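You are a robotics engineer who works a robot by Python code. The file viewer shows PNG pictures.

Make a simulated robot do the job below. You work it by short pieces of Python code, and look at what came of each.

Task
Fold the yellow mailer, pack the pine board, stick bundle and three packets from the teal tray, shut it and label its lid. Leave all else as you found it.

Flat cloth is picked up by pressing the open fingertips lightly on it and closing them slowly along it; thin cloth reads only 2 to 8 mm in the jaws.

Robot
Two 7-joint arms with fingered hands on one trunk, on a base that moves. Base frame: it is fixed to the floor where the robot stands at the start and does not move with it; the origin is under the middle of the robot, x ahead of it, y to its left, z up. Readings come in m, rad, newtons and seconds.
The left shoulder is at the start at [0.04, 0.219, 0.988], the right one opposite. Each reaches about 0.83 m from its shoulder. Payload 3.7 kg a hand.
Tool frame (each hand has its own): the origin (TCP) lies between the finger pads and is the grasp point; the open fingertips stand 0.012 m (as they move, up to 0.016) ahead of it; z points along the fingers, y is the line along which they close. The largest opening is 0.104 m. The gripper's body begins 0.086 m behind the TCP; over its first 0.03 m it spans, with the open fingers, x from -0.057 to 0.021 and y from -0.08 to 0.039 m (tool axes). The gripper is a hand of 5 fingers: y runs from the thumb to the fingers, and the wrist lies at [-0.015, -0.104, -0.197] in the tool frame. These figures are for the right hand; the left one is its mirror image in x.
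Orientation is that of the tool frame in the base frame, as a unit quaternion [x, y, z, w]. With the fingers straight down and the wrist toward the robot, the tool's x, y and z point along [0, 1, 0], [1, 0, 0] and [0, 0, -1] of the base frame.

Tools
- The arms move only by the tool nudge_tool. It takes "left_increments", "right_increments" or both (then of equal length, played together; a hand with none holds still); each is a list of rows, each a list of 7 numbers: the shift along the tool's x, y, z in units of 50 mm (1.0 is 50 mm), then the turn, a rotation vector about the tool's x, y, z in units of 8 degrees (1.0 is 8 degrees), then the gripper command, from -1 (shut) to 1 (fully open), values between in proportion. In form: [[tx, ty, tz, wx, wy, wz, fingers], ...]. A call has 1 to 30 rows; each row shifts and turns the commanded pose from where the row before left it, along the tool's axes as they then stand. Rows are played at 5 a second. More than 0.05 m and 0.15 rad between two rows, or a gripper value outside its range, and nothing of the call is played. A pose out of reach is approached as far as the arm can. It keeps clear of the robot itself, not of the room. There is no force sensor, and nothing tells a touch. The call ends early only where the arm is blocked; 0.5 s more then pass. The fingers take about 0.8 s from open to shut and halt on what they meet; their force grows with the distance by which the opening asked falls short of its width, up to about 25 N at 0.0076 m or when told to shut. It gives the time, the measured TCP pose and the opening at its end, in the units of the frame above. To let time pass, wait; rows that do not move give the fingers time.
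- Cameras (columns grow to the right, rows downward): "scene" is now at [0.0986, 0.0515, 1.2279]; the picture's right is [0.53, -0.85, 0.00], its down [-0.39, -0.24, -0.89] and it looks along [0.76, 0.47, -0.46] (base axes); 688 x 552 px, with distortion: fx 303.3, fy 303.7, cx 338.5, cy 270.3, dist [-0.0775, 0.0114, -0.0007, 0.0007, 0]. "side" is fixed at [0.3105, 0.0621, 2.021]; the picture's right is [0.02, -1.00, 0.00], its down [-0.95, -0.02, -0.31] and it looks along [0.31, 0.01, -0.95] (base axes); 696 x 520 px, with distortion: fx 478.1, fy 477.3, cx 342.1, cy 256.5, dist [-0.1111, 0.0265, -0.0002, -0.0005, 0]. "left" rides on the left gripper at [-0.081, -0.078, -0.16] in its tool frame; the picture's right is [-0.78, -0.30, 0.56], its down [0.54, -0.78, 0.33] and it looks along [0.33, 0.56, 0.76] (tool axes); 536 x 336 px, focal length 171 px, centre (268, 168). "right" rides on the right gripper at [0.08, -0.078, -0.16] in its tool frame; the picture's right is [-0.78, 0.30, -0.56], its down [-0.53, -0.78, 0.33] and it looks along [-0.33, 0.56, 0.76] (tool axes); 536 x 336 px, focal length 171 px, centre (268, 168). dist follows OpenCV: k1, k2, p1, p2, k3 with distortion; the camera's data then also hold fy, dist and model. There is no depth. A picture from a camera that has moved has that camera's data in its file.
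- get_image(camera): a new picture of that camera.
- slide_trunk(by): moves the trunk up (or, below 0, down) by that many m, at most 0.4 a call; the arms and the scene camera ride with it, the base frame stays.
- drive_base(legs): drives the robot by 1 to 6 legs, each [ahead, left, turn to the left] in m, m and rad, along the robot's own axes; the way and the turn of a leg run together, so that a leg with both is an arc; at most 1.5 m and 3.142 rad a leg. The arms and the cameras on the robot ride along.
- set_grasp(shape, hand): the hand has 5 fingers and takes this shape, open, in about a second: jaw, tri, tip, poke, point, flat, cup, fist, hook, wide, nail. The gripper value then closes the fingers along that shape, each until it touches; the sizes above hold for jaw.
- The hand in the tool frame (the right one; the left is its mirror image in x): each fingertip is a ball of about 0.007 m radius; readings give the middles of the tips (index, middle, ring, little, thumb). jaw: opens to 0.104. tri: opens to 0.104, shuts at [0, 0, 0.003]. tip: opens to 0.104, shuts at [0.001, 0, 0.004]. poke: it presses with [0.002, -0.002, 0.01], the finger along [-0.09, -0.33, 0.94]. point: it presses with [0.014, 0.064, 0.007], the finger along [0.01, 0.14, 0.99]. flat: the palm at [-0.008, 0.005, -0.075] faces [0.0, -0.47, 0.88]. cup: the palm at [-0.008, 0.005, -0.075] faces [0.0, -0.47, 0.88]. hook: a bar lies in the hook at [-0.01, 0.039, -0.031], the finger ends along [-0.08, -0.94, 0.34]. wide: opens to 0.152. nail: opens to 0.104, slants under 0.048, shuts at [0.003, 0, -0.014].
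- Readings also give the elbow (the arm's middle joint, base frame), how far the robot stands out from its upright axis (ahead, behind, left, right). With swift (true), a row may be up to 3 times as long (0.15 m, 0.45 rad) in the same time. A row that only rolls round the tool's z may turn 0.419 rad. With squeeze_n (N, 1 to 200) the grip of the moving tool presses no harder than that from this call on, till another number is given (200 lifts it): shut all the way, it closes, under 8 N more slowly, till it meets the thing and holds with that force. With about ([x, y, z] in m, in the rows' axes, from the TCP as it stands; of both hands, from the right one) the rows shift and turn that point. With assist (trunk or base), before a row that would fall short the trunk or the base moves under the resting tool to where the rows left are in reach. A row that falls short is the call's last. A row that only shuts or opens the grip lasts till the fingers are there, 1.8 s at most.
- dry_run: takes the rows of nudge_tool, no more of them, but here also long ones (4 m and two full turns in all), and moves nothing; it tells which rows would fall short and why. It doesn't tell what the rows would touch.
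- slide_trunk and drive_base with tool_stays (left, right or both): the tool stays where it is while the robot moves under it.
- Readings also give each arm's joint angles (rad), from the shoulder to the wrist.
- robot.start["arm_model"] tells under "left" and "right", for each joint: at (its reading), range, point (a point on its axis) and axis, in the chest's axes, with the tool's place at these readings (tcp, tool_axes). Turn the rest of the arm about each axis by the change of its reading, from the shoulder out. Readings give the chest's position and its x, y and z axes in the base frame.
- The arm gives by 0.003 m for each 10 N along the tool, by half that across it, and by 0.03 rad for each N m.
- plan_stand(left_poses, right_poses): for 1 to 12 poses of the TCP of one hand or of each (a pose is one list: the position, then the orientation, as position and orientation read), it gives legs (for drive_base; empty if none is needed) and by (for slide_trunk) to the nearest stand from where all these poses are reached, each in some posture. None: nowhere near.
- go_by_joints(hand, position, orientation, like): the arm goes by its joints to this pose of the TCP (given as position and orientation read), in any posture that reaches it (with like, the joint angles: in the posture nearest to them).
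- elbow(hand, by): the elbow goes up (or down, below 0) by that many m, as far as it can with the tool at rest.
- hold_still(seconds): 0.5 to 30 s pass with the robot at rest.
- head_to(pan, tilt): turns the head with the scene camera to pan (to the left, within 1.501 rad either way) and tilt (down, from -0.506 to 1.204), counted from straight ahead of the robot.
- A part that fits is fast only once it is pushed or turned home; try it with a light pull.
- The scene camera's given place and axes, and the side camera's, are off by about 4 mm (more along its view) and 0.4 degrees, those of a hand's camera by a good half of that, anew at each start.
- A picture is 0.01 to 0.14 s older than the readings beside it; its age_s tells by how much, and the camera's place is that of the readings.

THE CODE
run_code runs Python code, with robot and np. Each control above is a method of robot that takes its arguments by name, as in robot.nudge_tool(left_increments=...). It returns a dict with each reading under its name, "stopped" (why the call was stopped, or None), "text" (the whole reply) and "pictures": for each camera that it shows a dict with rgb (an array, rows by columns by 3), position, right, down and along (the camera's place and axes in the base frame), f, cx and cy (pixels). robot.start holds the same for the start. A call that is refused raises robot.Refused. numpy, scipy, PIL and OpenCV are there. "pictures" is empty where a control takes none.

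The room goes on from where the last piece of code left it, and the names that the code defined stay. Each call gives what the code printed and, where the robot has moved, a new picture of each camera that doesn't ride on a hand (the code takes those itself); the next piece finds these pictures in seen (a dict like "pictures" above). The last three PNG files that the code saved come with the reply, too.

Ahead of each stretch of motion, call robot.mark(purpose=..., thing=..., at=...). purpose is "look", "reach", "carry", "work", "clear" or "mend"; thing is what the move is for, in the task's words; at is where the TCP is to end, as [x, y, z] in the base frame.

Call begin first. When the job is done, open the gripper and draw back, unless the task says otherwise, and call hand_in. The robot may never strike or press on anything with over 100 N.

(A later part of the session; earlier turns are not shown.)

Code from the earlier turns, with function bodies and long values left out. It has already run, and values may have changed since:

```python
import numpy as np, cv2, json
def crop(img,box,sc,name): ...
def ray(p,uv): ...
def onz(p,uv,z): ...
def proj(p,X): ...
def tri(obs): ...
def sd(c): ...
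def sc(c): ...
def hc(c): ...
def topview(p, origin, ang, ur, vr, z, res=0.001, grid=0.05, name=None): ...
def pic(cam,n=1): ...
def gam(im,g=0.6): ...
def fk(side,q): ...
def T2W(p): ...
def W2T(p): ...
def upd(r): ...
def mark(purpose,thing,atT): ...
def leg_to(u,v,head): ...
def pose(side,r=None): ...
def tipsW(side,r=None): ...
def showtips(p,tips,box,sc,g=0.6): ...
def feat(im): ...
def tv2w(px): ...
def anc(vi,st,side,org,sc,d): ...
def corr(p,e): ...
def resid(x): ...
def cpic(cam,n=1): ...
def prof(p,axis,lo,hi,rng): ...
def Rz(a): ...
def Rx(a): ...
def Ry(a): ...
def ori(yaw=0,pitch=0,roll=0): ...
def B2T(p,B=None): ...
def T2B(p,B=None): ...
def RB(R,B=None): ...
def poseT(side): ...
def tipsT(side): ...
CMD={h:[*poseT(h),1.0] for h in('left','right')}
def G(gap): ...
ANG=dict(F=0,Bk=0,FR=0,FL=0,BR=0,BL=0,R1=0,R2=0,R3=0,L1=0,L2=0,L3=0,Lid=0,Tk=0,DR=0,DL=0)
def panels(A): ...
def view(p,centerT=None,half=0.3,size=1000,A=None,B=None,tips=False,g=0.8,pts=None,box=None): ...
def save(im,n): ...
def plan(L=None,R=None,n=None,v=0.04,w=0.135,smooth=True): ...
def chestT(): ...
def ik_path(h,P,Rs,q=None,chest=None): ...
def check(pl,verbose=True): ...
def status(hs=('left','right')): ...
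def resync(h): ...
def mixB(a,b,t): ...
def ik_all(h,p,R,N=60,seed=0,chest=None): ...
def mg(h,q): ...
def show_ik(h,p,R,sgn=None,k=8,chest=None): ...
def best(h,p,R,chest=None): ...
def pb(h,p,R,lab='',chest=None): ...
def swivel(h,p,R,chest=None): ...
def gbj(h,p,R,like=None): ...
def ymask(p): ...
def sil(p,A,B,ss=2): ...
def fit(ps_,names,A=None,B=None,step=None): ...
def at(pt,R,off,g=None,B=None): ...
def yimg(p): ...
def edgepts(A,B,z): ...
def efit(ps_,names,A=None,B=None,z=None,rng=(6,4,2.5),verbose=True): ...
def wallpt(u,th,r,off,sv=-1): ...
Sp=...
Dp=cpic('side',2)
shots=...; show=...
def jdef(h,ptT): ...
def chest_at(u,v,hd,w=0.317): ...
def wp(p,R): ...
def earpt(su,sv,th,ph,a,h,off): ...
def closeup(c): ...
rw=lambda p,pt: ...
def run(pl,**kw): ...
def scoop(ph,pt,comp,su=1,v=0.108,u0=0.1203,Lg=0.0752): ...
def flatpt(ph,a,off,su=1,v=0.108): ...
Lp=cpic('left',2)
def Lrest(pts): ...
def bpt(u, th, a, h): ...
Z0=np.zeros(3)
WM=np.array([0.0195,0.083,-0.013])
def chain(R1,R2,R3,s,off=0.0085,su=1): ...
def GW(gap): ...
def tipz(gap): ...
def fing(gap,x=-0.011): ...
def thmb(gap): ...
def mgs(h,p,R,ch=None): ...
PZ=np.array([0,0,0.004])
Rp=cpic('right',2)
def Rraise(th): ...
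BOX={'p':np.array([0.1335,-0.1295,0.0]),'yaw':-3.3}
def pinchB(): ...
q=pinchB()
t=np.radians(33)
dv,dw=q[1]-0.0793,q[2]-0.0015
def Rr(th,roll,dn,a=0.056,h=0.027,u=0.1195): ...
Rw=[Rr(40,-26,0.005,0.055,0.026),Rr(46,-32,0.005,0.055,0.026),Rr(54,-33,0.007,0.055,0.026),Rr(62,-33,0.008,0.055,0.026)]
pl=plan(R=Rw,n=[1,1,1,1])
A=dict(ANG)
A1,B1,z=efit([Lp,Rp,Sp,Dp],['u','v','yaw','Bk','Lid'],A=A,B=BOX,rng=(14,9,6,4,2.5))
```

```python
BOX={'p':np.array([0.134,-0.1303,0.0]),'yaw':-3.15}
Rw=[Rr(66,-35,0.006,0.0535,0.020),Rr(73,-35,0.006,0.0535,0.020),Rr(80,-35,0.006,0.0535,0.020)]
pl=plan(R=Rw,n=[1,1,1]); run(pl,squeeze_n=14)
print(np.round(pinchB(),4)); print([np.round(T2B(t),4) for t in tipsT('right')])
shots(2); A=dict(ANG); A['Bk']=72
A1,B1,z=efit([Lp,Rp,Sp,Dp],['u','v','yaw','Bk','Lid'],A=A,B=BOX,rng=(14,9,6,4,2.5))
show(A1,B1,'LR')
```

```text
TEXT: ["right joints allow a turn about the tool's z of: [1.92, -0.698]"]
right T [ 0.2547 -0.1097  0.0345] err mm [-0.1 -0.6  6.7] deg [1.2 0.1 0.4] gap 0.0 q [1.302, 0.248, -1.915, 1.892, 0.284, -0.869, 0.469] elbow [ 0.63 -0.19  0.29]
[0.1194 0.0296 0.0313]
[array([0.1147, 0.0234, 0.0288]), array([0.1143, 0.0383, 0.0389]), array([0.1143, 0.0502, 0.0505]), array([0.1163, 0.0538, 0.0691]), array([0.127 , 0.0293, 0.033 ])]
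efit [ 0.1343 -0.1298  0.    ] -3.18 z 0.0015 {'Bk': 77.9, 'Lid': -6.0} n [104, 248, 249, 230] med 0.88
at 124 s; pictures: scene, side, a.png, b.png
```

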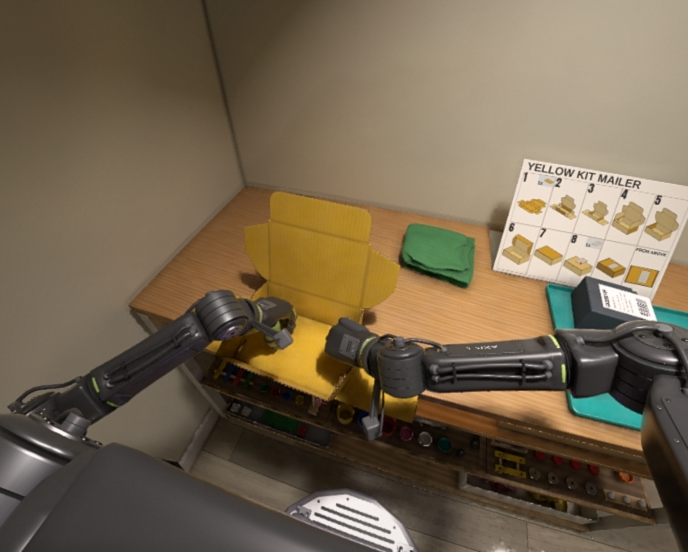

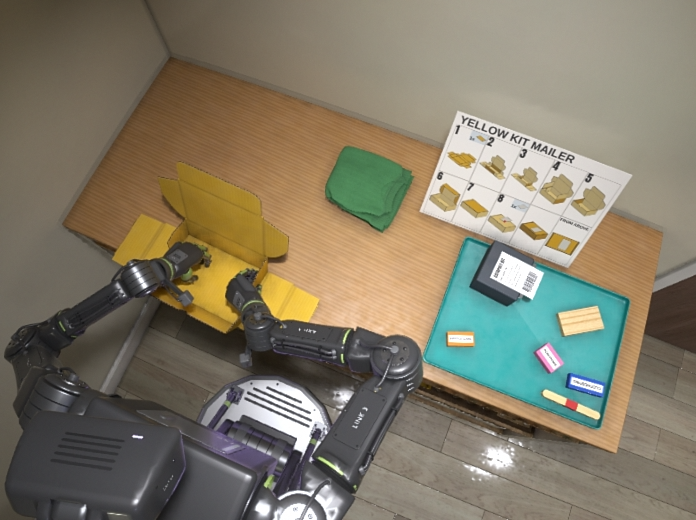

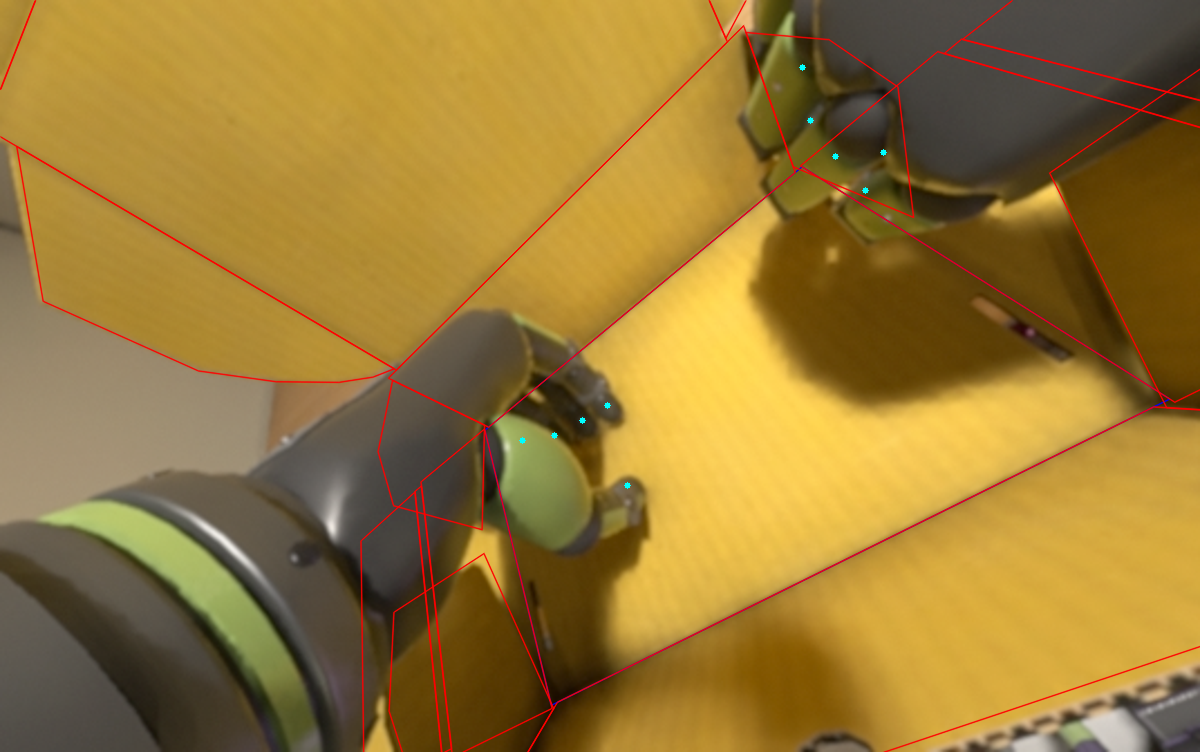

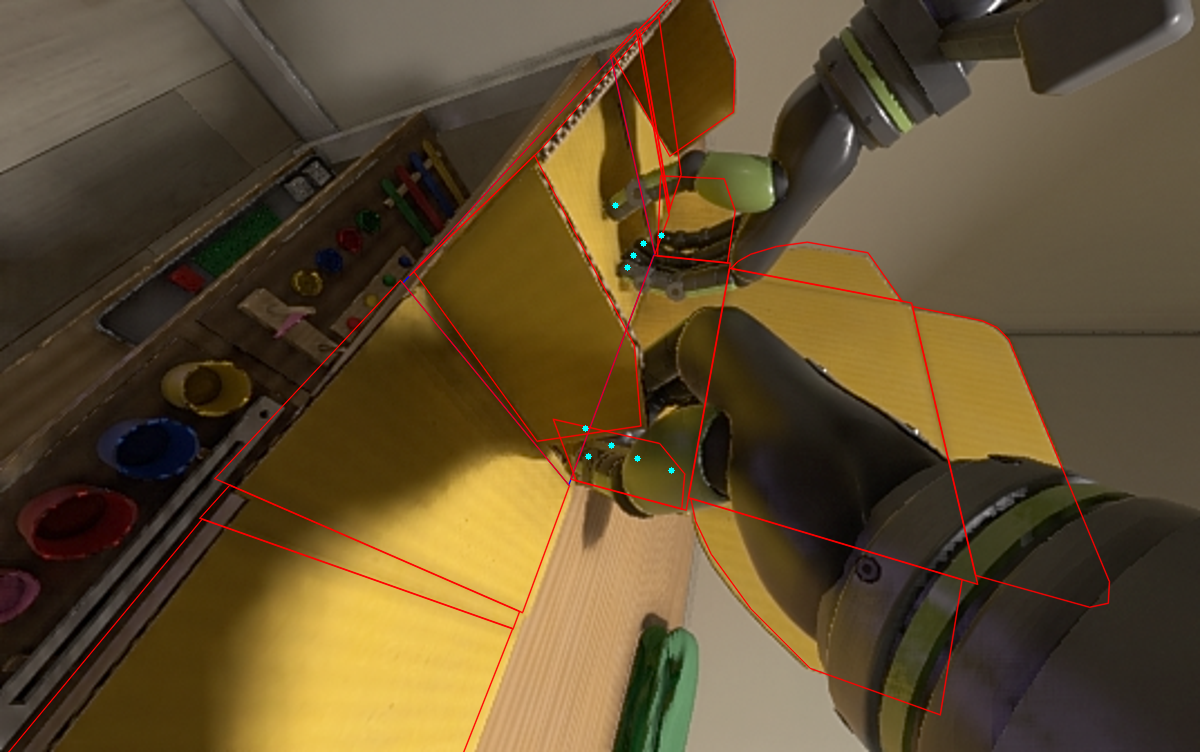

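```python
Rw=[Rr(85,-29,0.007,0.0545,0.019),Rr(89,-22,0.008,0.0545,0.019),Rr(90,-16,0.0085,0.0545,0.019)]
pl=plan(R=Rw,n=[1,1,1]); run(pl)
print(np.round(pinchB(),4)); print([np.round(T2B(t),4) for t in tipsT('right')])
shots(2); A=dict(ANG); A['Bk']=89; A['Lid']=-6
A1,B1,z=efit([Lp,Rp,Sp,Dp],['u','v','yaw','Bk','Lid','BL','FL','FR','F'],A=A,B=BOX,rng=(9,6,4,2.5))
show(A1,B1,'LRS')
```

```text
TEXT: ["right joints allow a turn about the tool's z of: [2.094, -0.175]"]
right T [ 0.2541 -0.1134  0.0215] err mm [-0.5 -0.2  5.7] deg [1.2 0.3 0.9] gap 0.0 q [1.447, 0.222, -1.99, 1.738, 0.827, -0.562, 0.332] elbow [ 0.63 -0.17  0.33]
[0.119  0.0247 0.0177]
[array([0.1131, 0.0188, 0.0153]), array([0.1144, 0.0347, 0.0201]), array([0.1136, 0.0504, 0.0291]), array([0.1142, 0.0605, 0.0458]), array([0.1263, 0.0234, 0.0187])]
efit [ 0.1338 -0.1289  0.    ] -3.23 z 0.0015 {'Bk': 88.3, 'Lid': 0.6, 'BL': 81.3, 'FL': 94.5, 'FR': 70.9, 'F': 66.8} n [127, 236, 302, 273] med 0.73
at 126 s; pictures: scene, side, a.png, b.png, c.png
```

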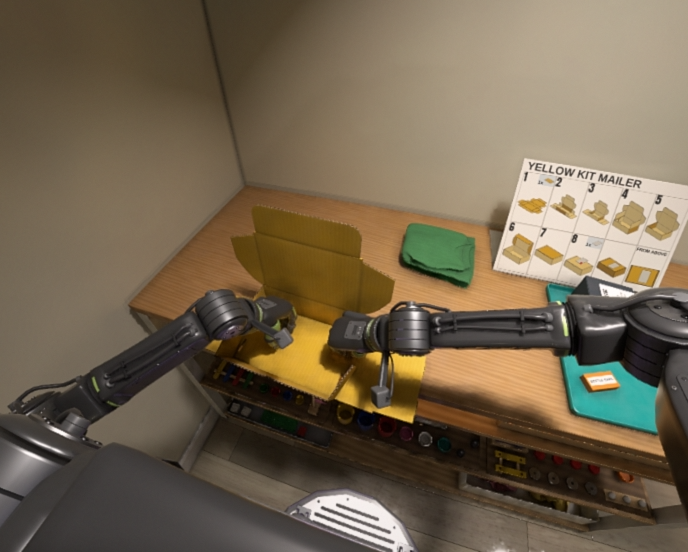

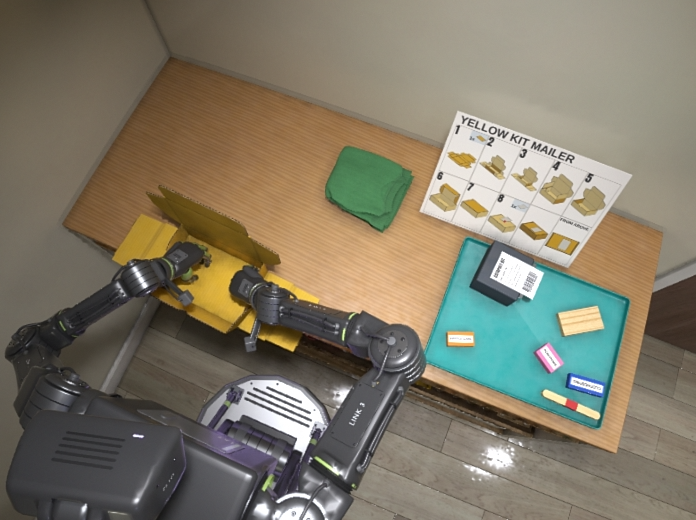

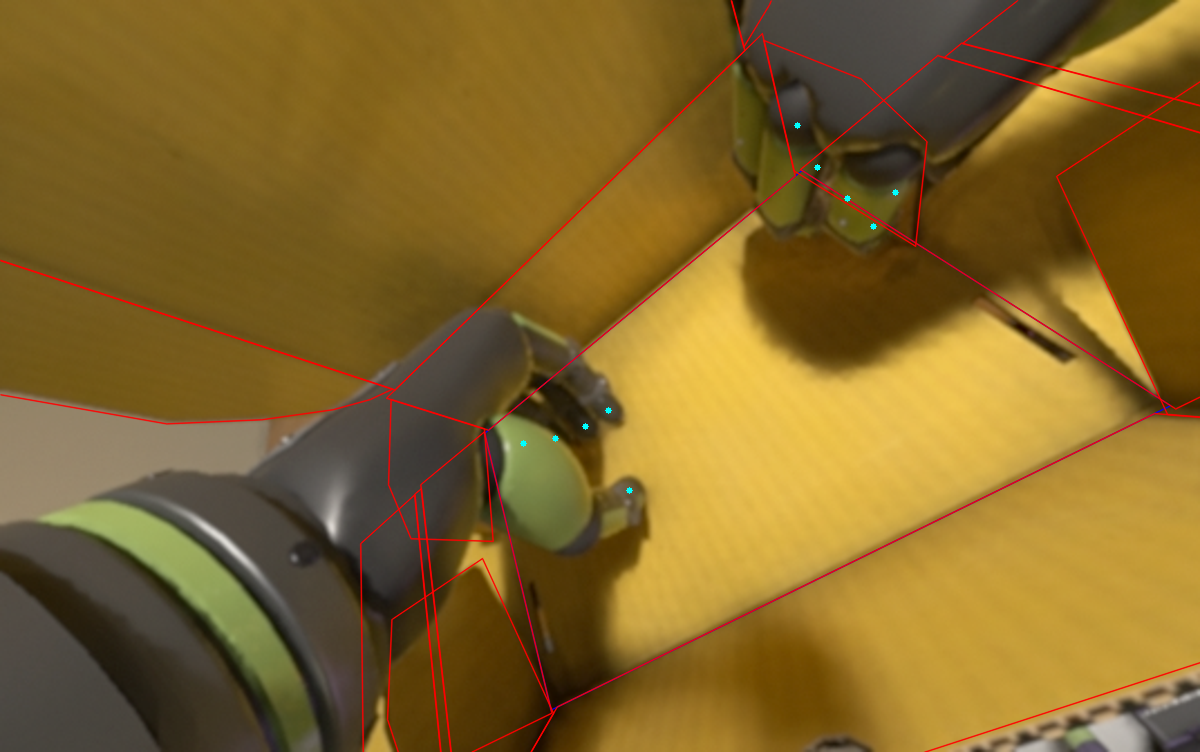

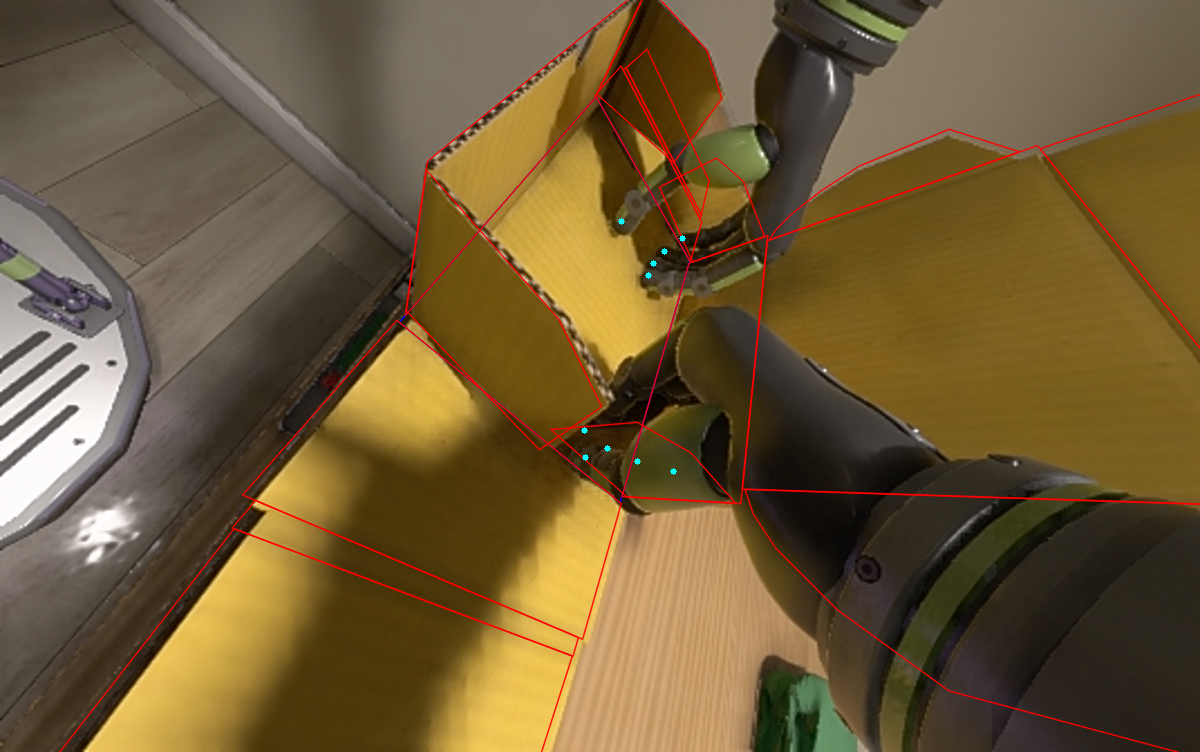

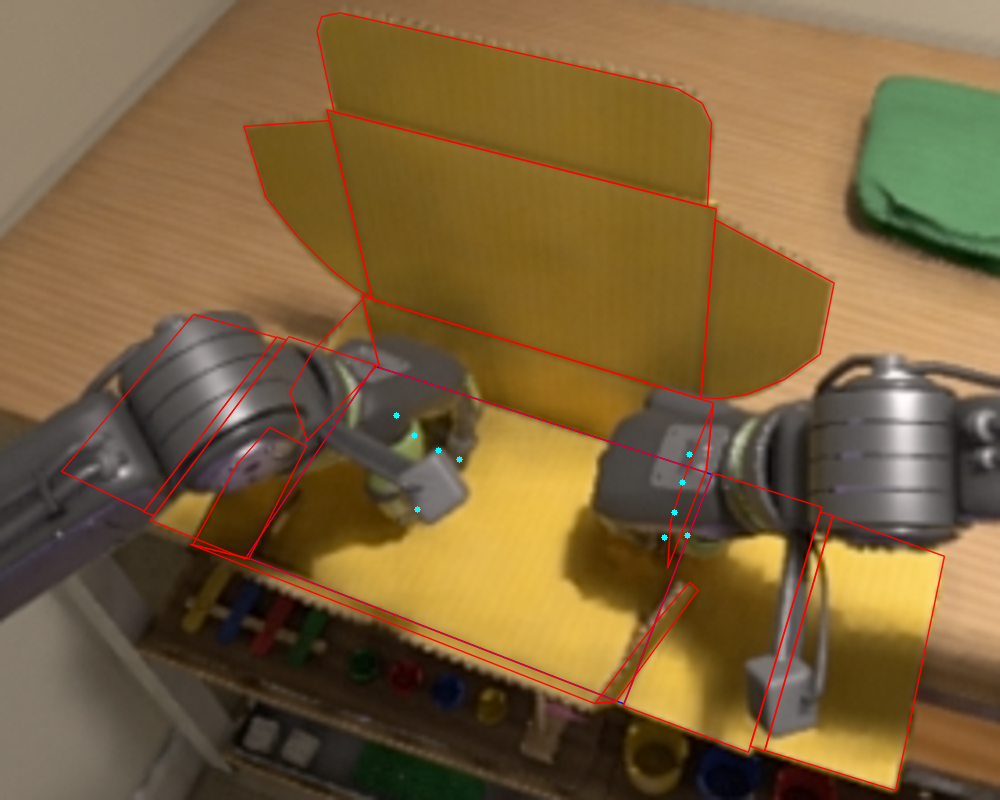

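```python
BOX={'p':np.array([0.134,-0.1295,0.0]),'yaw':-3.2}
ANG.update(Bk=89,F=67,BL=85,FL=95,FR=71,BR=90,Lid=0)
print(np.round(T2B(CMD['left'][0]),4))
Lw=[at([-0.039,0.004,0.06],ori(-4,-1),Z0,GW(0.035)),at([-0.05,-0.012,0.10],ori(-2,0),Z0,GW(0.07)),at([-0.11,0.036,0.112],ori(0,3),WM,1.0),at([-0.12,0.036,0.096],ori(0,11),WM,1.0)]
for p,R,g in Lw: print(mgs('left',p,R), np.round(T2B(p+R@np.array([0,-0.083,-0.013])),3))
for c in ([-0.122,0.044,0.088,12,9],[-0.122,0.048,0.079,22,6]):
    p,R,g=at(c[:3],ori(c[3],c[4]),WM,1.0); print(mgs('left',p,R), np.round(T2B(p+R@np.array([0,-0.083,-0.013])),3))
pl=plan(L=Lw,n=[2,2,4,2]); check(pl)
```

```text
[-0.0373  0.006   0.003 ]
0.27 [-0.045 -0.079  0.074]
0.16 [-0.053 -0.095  0.113]
0.09 [-0.091 -0.13   0.103]
0.13 [-0.1   -0.127  0.064]
0.11 [-0.069 -0.112  0.062]
0.13 [-0.042 -0.098  0.062]
left 10 rows; ik err 0.0002 q end [-0.55  0.93  0.24  2.39  0.52 -0.96  0.56] elbow min u,w -0.145 0.169 max v -0.444 wrist min u,w 0.008 0.204
dry: every row is in reach
at 126 s; pictures: scene, side
```

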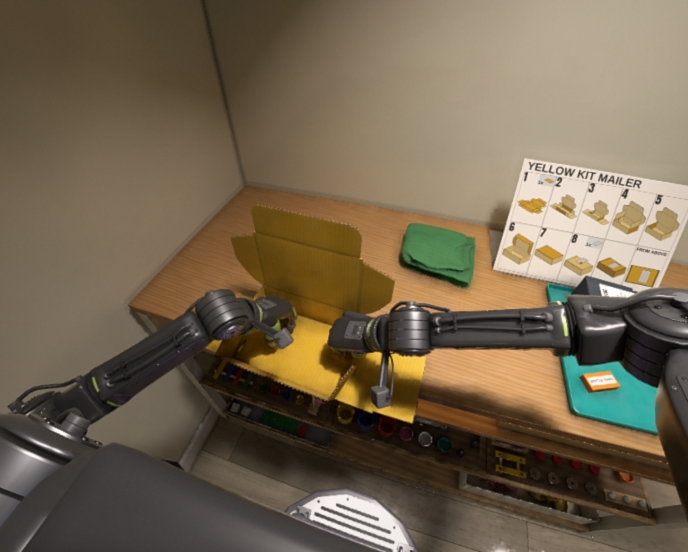

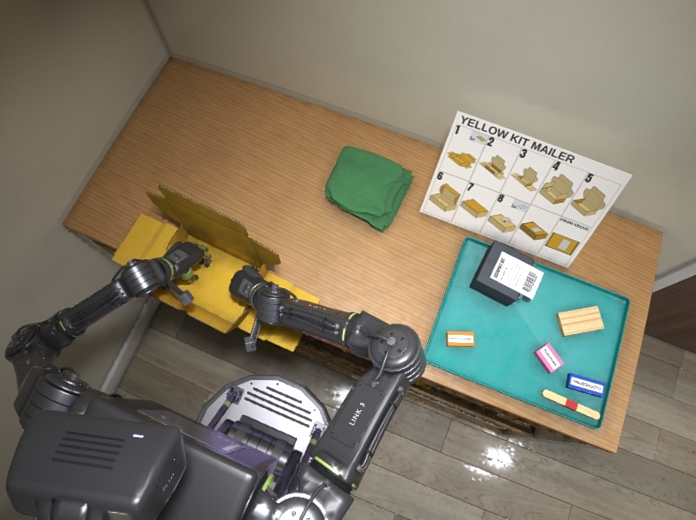

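```python
mark('reach','front wall and back left ear of the yellow mailer',Lw[-1][0])
run(pl)
print([np.round(T2B(t),4) for t in tipsT('left')])
shots(2)
A1,B1,z=efit([Lp,Rp,Sp,Dp],['u','v','yaw','Bk','Lid','BL','FL','FR','F'],A=ANG,B=BOX,rng=(6,4,2.5))
show(A1,B1,'LR')
```

```text
TEXT: ["left joints allow a turn about the tool's z of: [4.538, -1.745]"]
left T [ 0.0318 -0.1673  0.0684] err mm [ 0.5 -0.5  1. ] deg [-0.1 -0.1  0.5] gap 0.1513 q [-0.543, 0.915, 0.244, 2.405, 0.51, -0.993, 0.557] elbow [-0.12 -0.57  0.21]
[array([-0.0952,  0.0349,  0.0979]), array([-0.1113,  0.0357,  0.0964]), array([-0.1291,  0.0362,  0.1005]), array([-0.145 ,  0.0228,  0.1167]), array([-0.0993, -0.1283,  0.0672])]
efit [ 0.1349 -0.1181  0.    ] -7.58 z 0.0015 {'Bk': 92.6, 'Lid': -0.4, 'BL': 73.5, 'FL': 98.4, 'FR': 71.2, 'F': 65.7} n [207, 286, 307, 345] med 0.69
at 128 s; pictures: scene, side, a.png, b.png
```

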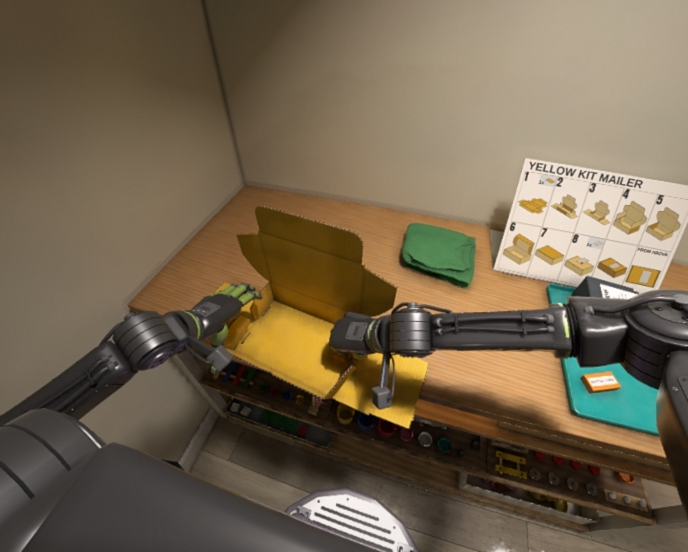

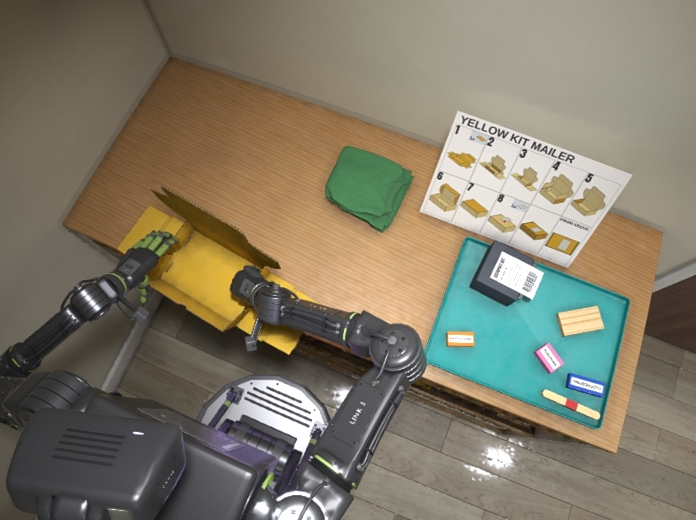

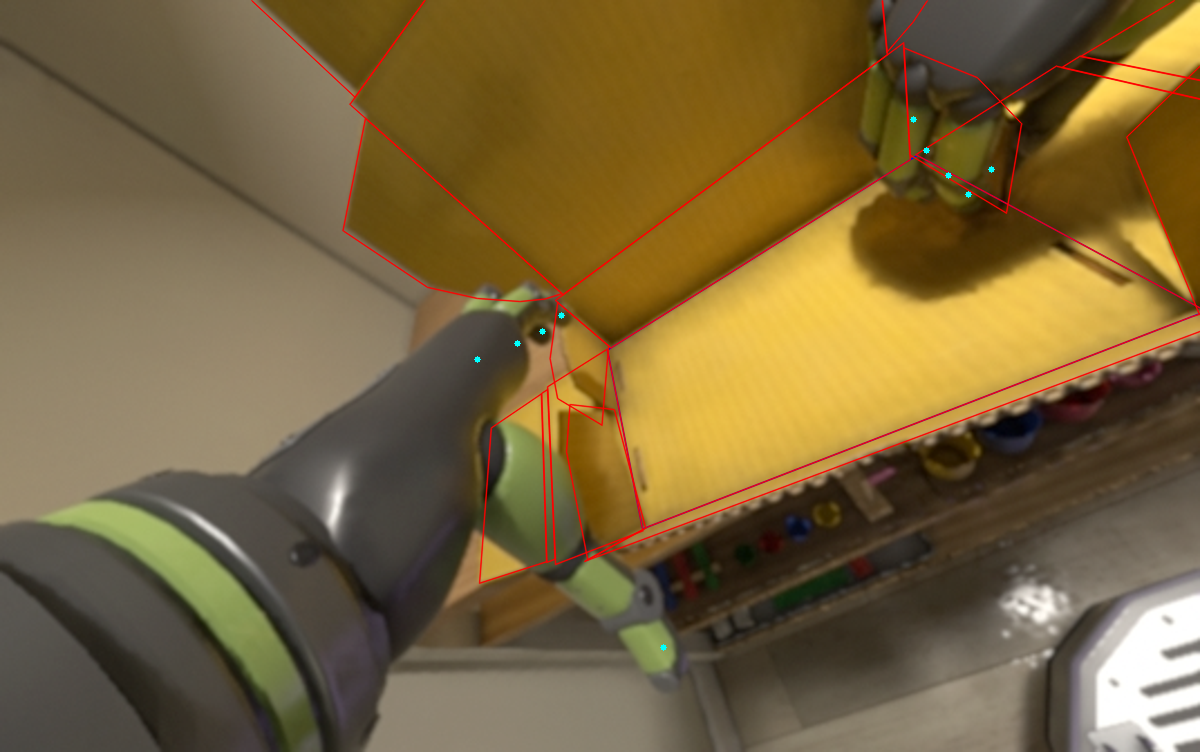

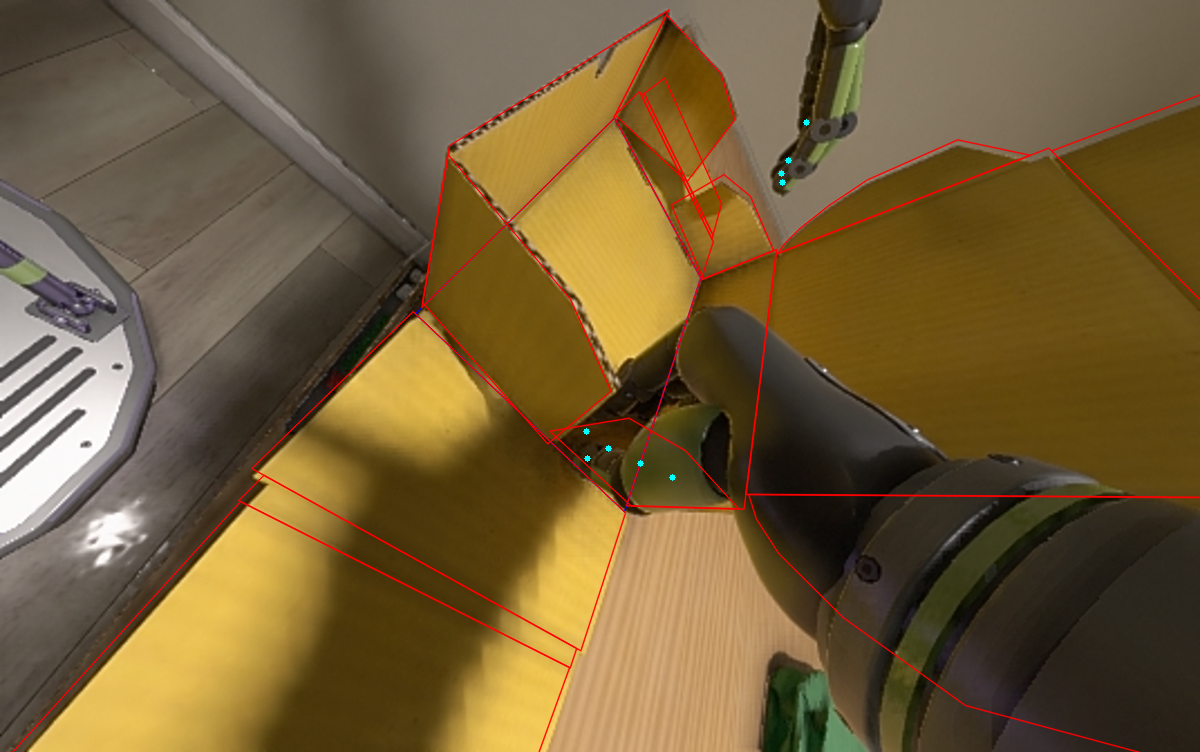

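```python
A=dict(ANG); A.update(Bk=91,BL=85,F=66)
B=dict(B1)
for nm,ps in (('LR',[Lp,Rp]),('SD',[Sp,Dp]),('L',[Lp]),('R',[Rp])):
    print(nm,end=' '); res=efit(ps,['u','v','yaw','Bk','Lid','F','FL','BL'],A=A,B=B,rng=(6,4,2.5))
A2,B2,z=efit([Lp,Rp,Sp,Dp],['u','v','yaw','Bk','Lid','F'],A=A,B=B,rng=(4,2.5))
save(view(Lp,B2T([-0.12,0.02,0.06],B2),half=0.07,A=A2,B=B2,tips=True),'a.png')
save(view(Rp,B2T([-0.12,0.02,0.06],B2),half=0.1,A=A2,B=B2,tips=True),'b.png')
save(view(Dp,B2T([-0.0,0.0,0.06],B2),half=0.25,A=A2,B=B2,tips=True),'c.png')
```

```text
LR efit [ 0.1367 -0.1167  0.    ] -7.73 z 0.0015 {'Bk': 95.0, 'Lid': -6.2, 'F': 64.6, 'FL': 100.7, 'BL': 87.1} n [213, 342] med 0.49
SD efit [ 0.1344 -0.1197  0.    ] -7.82 z 0.0015 {'Bk': 90.7, 'Lid': 1.6, 'F': 67.6, 'FL': 92.8, 'BL': 86.5} n [312, 343] med 0.5
L efit [ 0.1346 -0.1174  0.    ] -7.59 z 0.0015 {'Bk': 94.7, 'Lid': -8.3, 'F': 65.2, 'FL': 95.0, 'BL': 88.7} n [229] med 0.3
R efit [ 0.1371 -0.117   0.    ] -7.64 z 0.0015 {'Bk': 93.6, 'Lid': -4.3, 'F': 67.0, 'FL': 102.0, 'BL': 91.8} n [350] med 0.52
efit [ 0.1355 -0.1181  0.    ] -7.65 z 0.0015 {'Bk': 92.4, 'Lid': -0.2, 'F': 65.8} n [221, 311, 311, 337] med 0.73
at 128 s; pictures: a.png, b.png, c.png
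```

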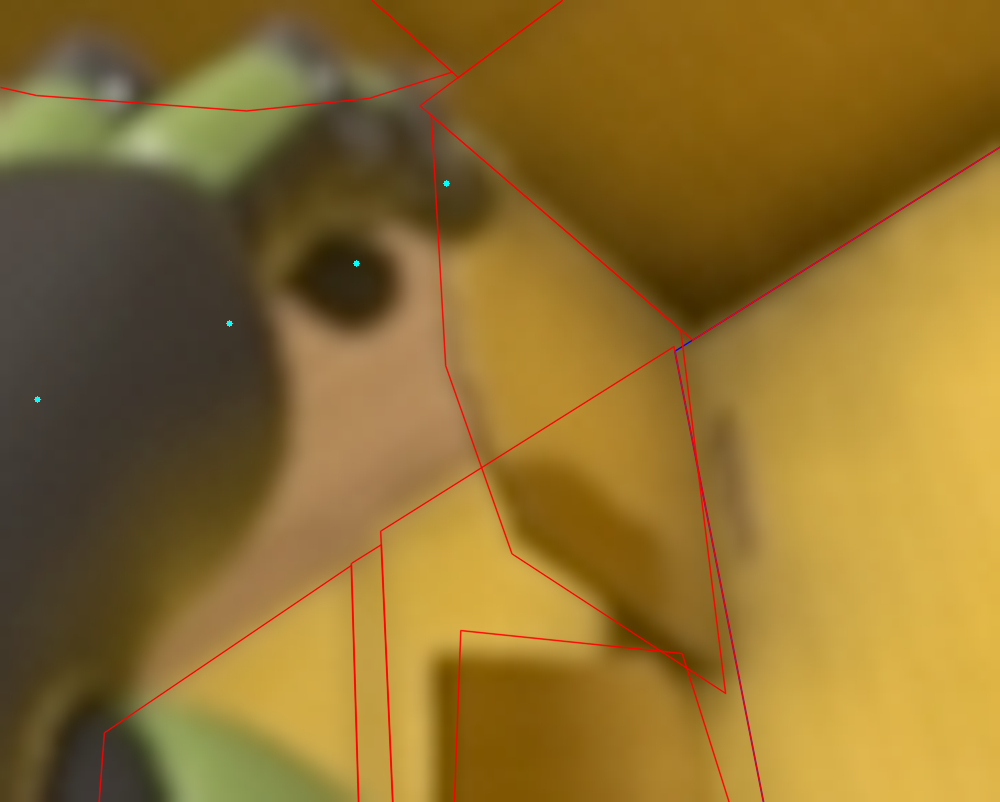

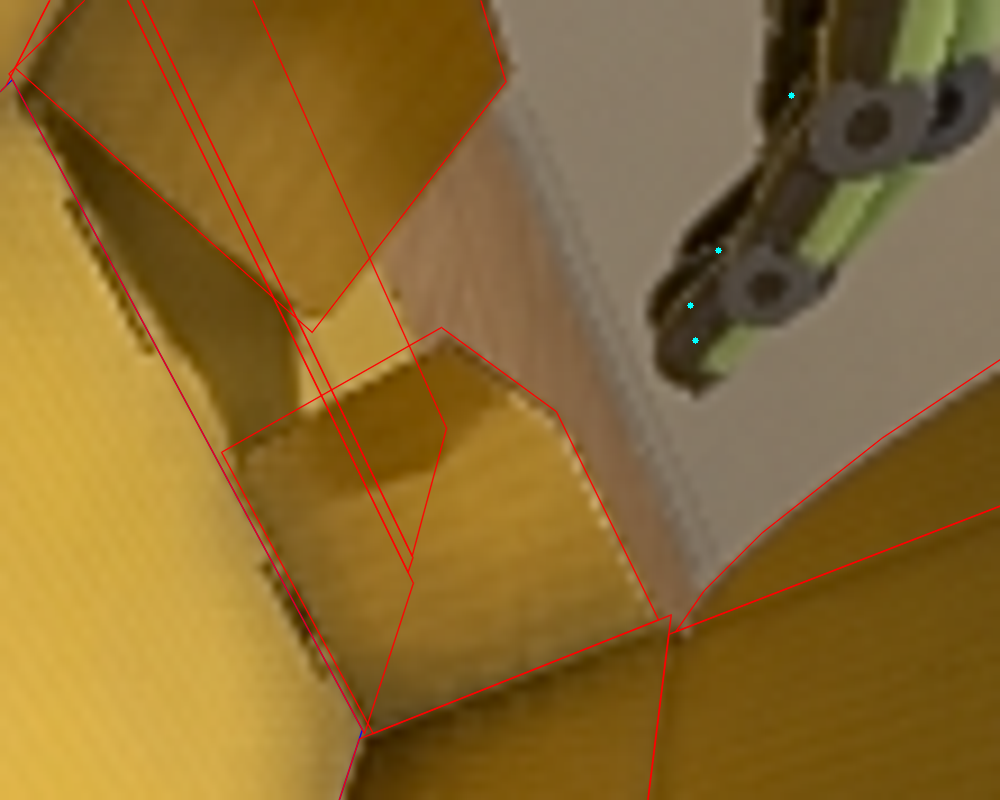

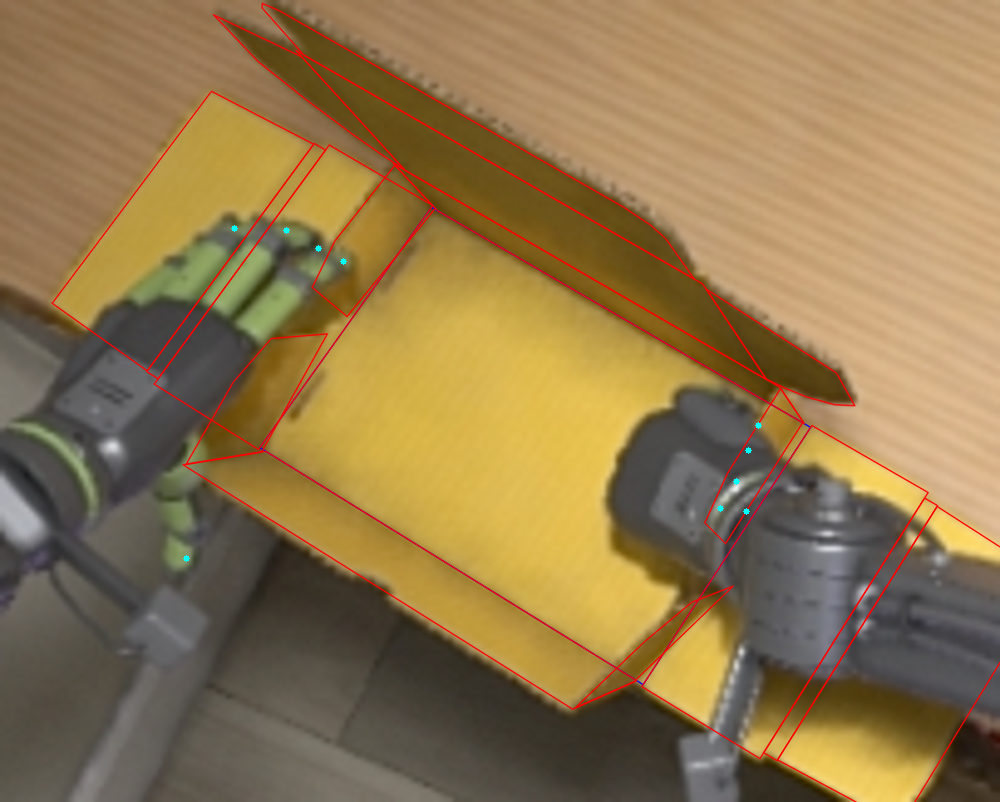

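```python
BOX={'p':np.array([0.1355,-0.118,0.0]),'yaw':-7.65}
ANG.update(Bk=91,F=66,BL=88,FL=96,FR=71,BR=90,Lid=-1)
def LM(gap): return np.array([0.011,gap/2+0.007,tipz(gap)+0.0005])
mark('work','front wall and back left ear of the yellow mailer',B2T([-0.09,-0.025,0.06]))
Lw=[at([-0.1215,0.040,0.090],ori(11,10),LM(0.152),1.0),at([-0.1215,0.045,0.083],ori(14,8),LM(0.152),1.0)]
pl=plan(L=Lw,n=[3,2]); run(pl)
print([np.round(T2B(t),4) for t in tipsT('left')])
shots(2)
A1,B1,z=efit([Lp,Rp,Sp,Dp],['u','v','yaw','F'],A=ANG,B=BOX,rng=(9,6,4,2.5))
save(view(Lp,B2T([-0.12,0.03,0.07],B1),half=0.06,A=A1,B=B1,tips=True),'a.png')
save(view(Rp,B2T([-0.1,-0.02,0.06],B1),half=0.13,A=A1,B=B1,tips=True),'b.png')
save(view(Dp,B2T([-0.1,-0.02,0.06],B1),half=0.12,A=A1,B=B1,tips=True),'c.png')
```

```text
TEXT: ["left joints allow a turn about the tool's z of: [4.189, -1.571]"]
left T [ 0.0392 -0.1385  0.0609] err mm [-1.7 -2.5  1.8] deg [-0.7 -0.2  0. ] gap 0.1513 q [-0.227, 0.857, -0.007, 2.344, 0.38, -1.251, 0.705] elbow [-0.11 -0.52  0.17]
[array([-0.1069,  0.0458,  0.0855]), array([-0.1228,  0.0427,  0.0838]), array([-0.1402,  0.0393,  0.0879]), array([-0.1541,  0.0252,  0.1049]), array([-0.0755, -0.117 ,  0.0657])]
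efit [ 0.1362 -0.1186  0.    ] -7.3 z 0.0015 {'F': 74.4} n [182, 334, 258, 301] med 0.73
at 130 s; pictures: scene, side, a.png, b.png, c.png
```

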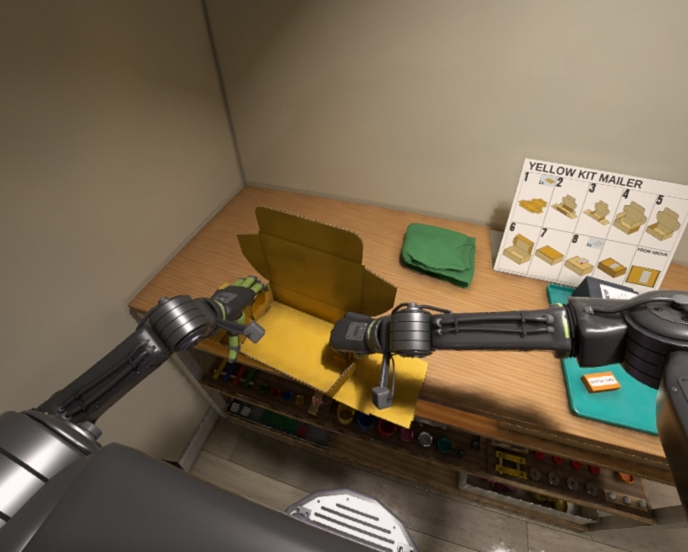

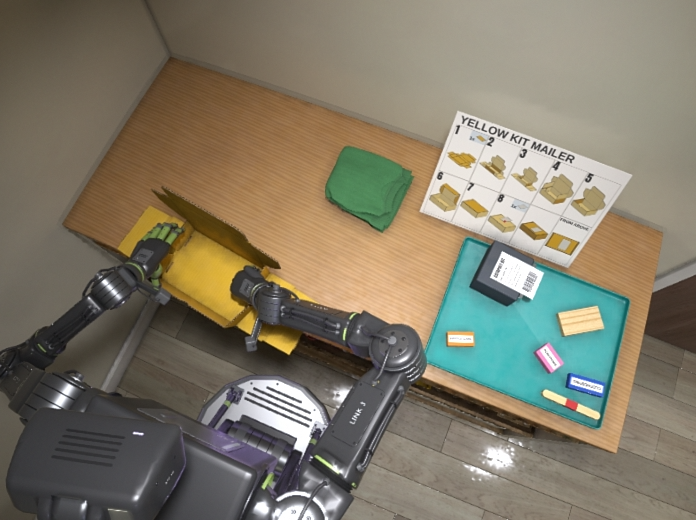

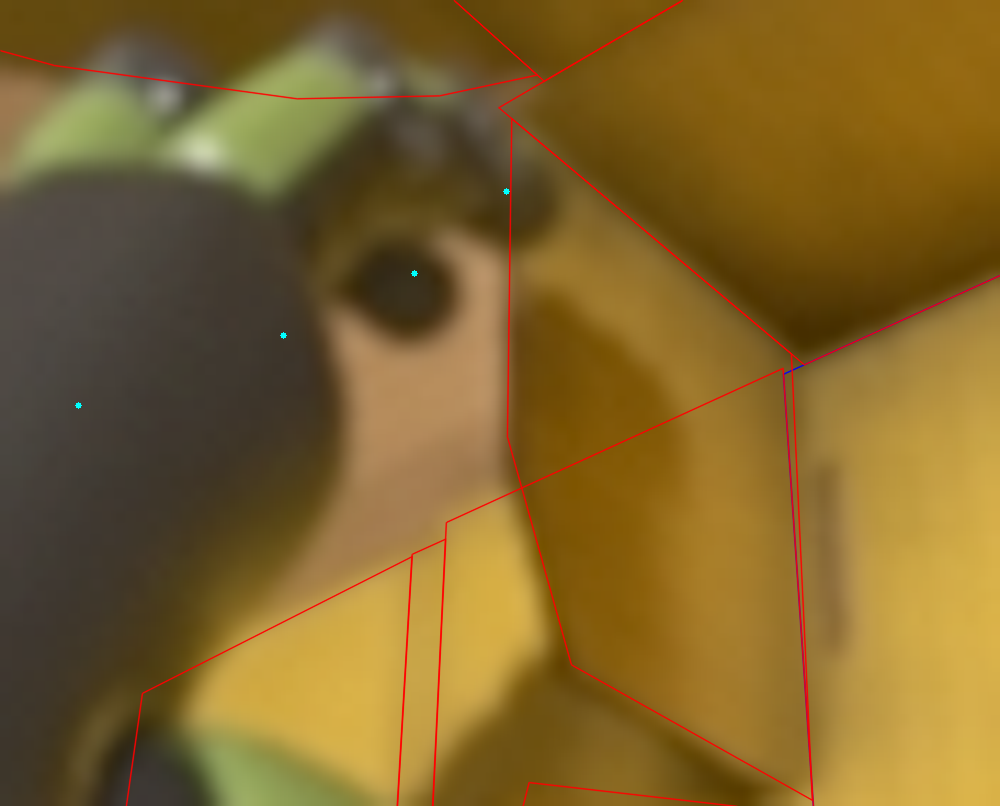

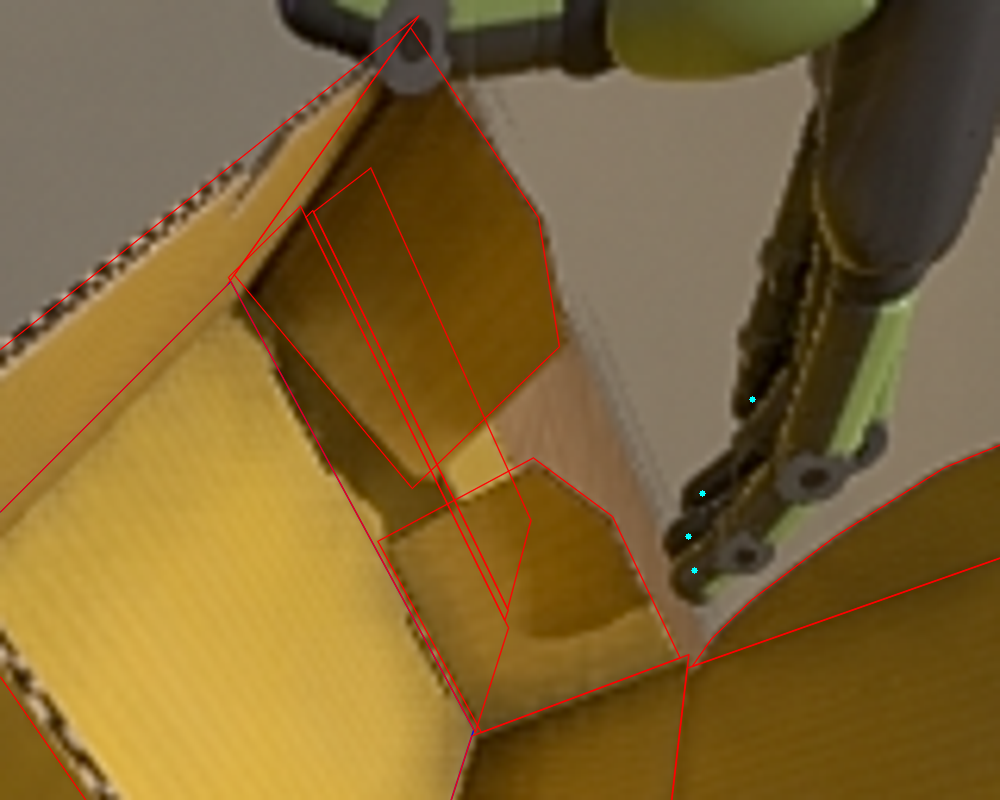

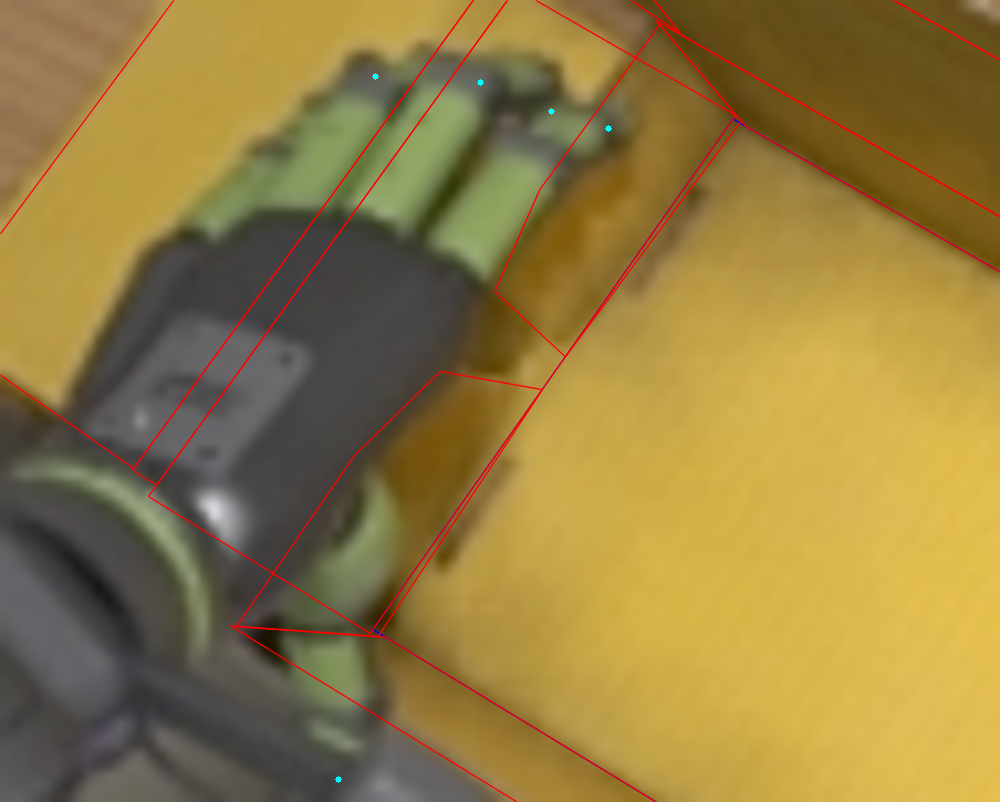

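```python
BOX={'p':np.array([0.136,-0.1184,0.0]),'yaw':-7.4}
Lw=[at([-0.1178,0.046,0.079],ori(15,6.5),LM(0.152),1.0),at([-0.1178,0.046,0.070],ori(15,4.5),LM(0.152),1.0)]
pl=plan(L=Lw,n=[1,2]); run(pl)
print([np.round(T2B(t),4) for t in tipsT('left')])
shots(2)
A=dict(ANG); A['F']=76
A1,B1,z=efit([Lp,Rp,Sp,Dp],['u','v','yaw','F'],A=A,B=BOX,rng=(9,6,4,2.5))
save(view(Lp,B2T([-0.12,0.03,0.07],B1),half=0.06,A=A1,B=B1,tips=True),'a.png')
save(view(Rp,B2T([-0.1,-0.02,0.06],B1),half=0.13,A=A1,B=B1,tips=True),'b.png')
```

```text
TEXT: ["left joints allow a turn about the tool's z of: [4.189, -1.396]"]
left T [ 0.0442 -0.1383  0.0567] err mm [-2.6 -1.1  5.7] deg [-0.3 -0.   0. ] gap 0.1513 q [-0.157, 0.843, -0.058, 2.327, 0.396, -1.333, 0.714] elbow [-0.1  -0.5   0.17]
[array([-0.1042,  0.0483,  0.077 ]), array([-0.1215,  0.0455,  0.0765]), array([-0.1375,  0.0413,  0.0794]), array([-0.1505,  0.0276,  0.0979]), array([-0.0657, -0.1132,  0.0664])]
efit [ 0.1338 -0.1192  0.    ] -7.9 z 0.0015 {'F': 78.2} n [210, 288, 343, 337] med 0.82
at 131 s; pictures: scene, side, a.png, b.png
```

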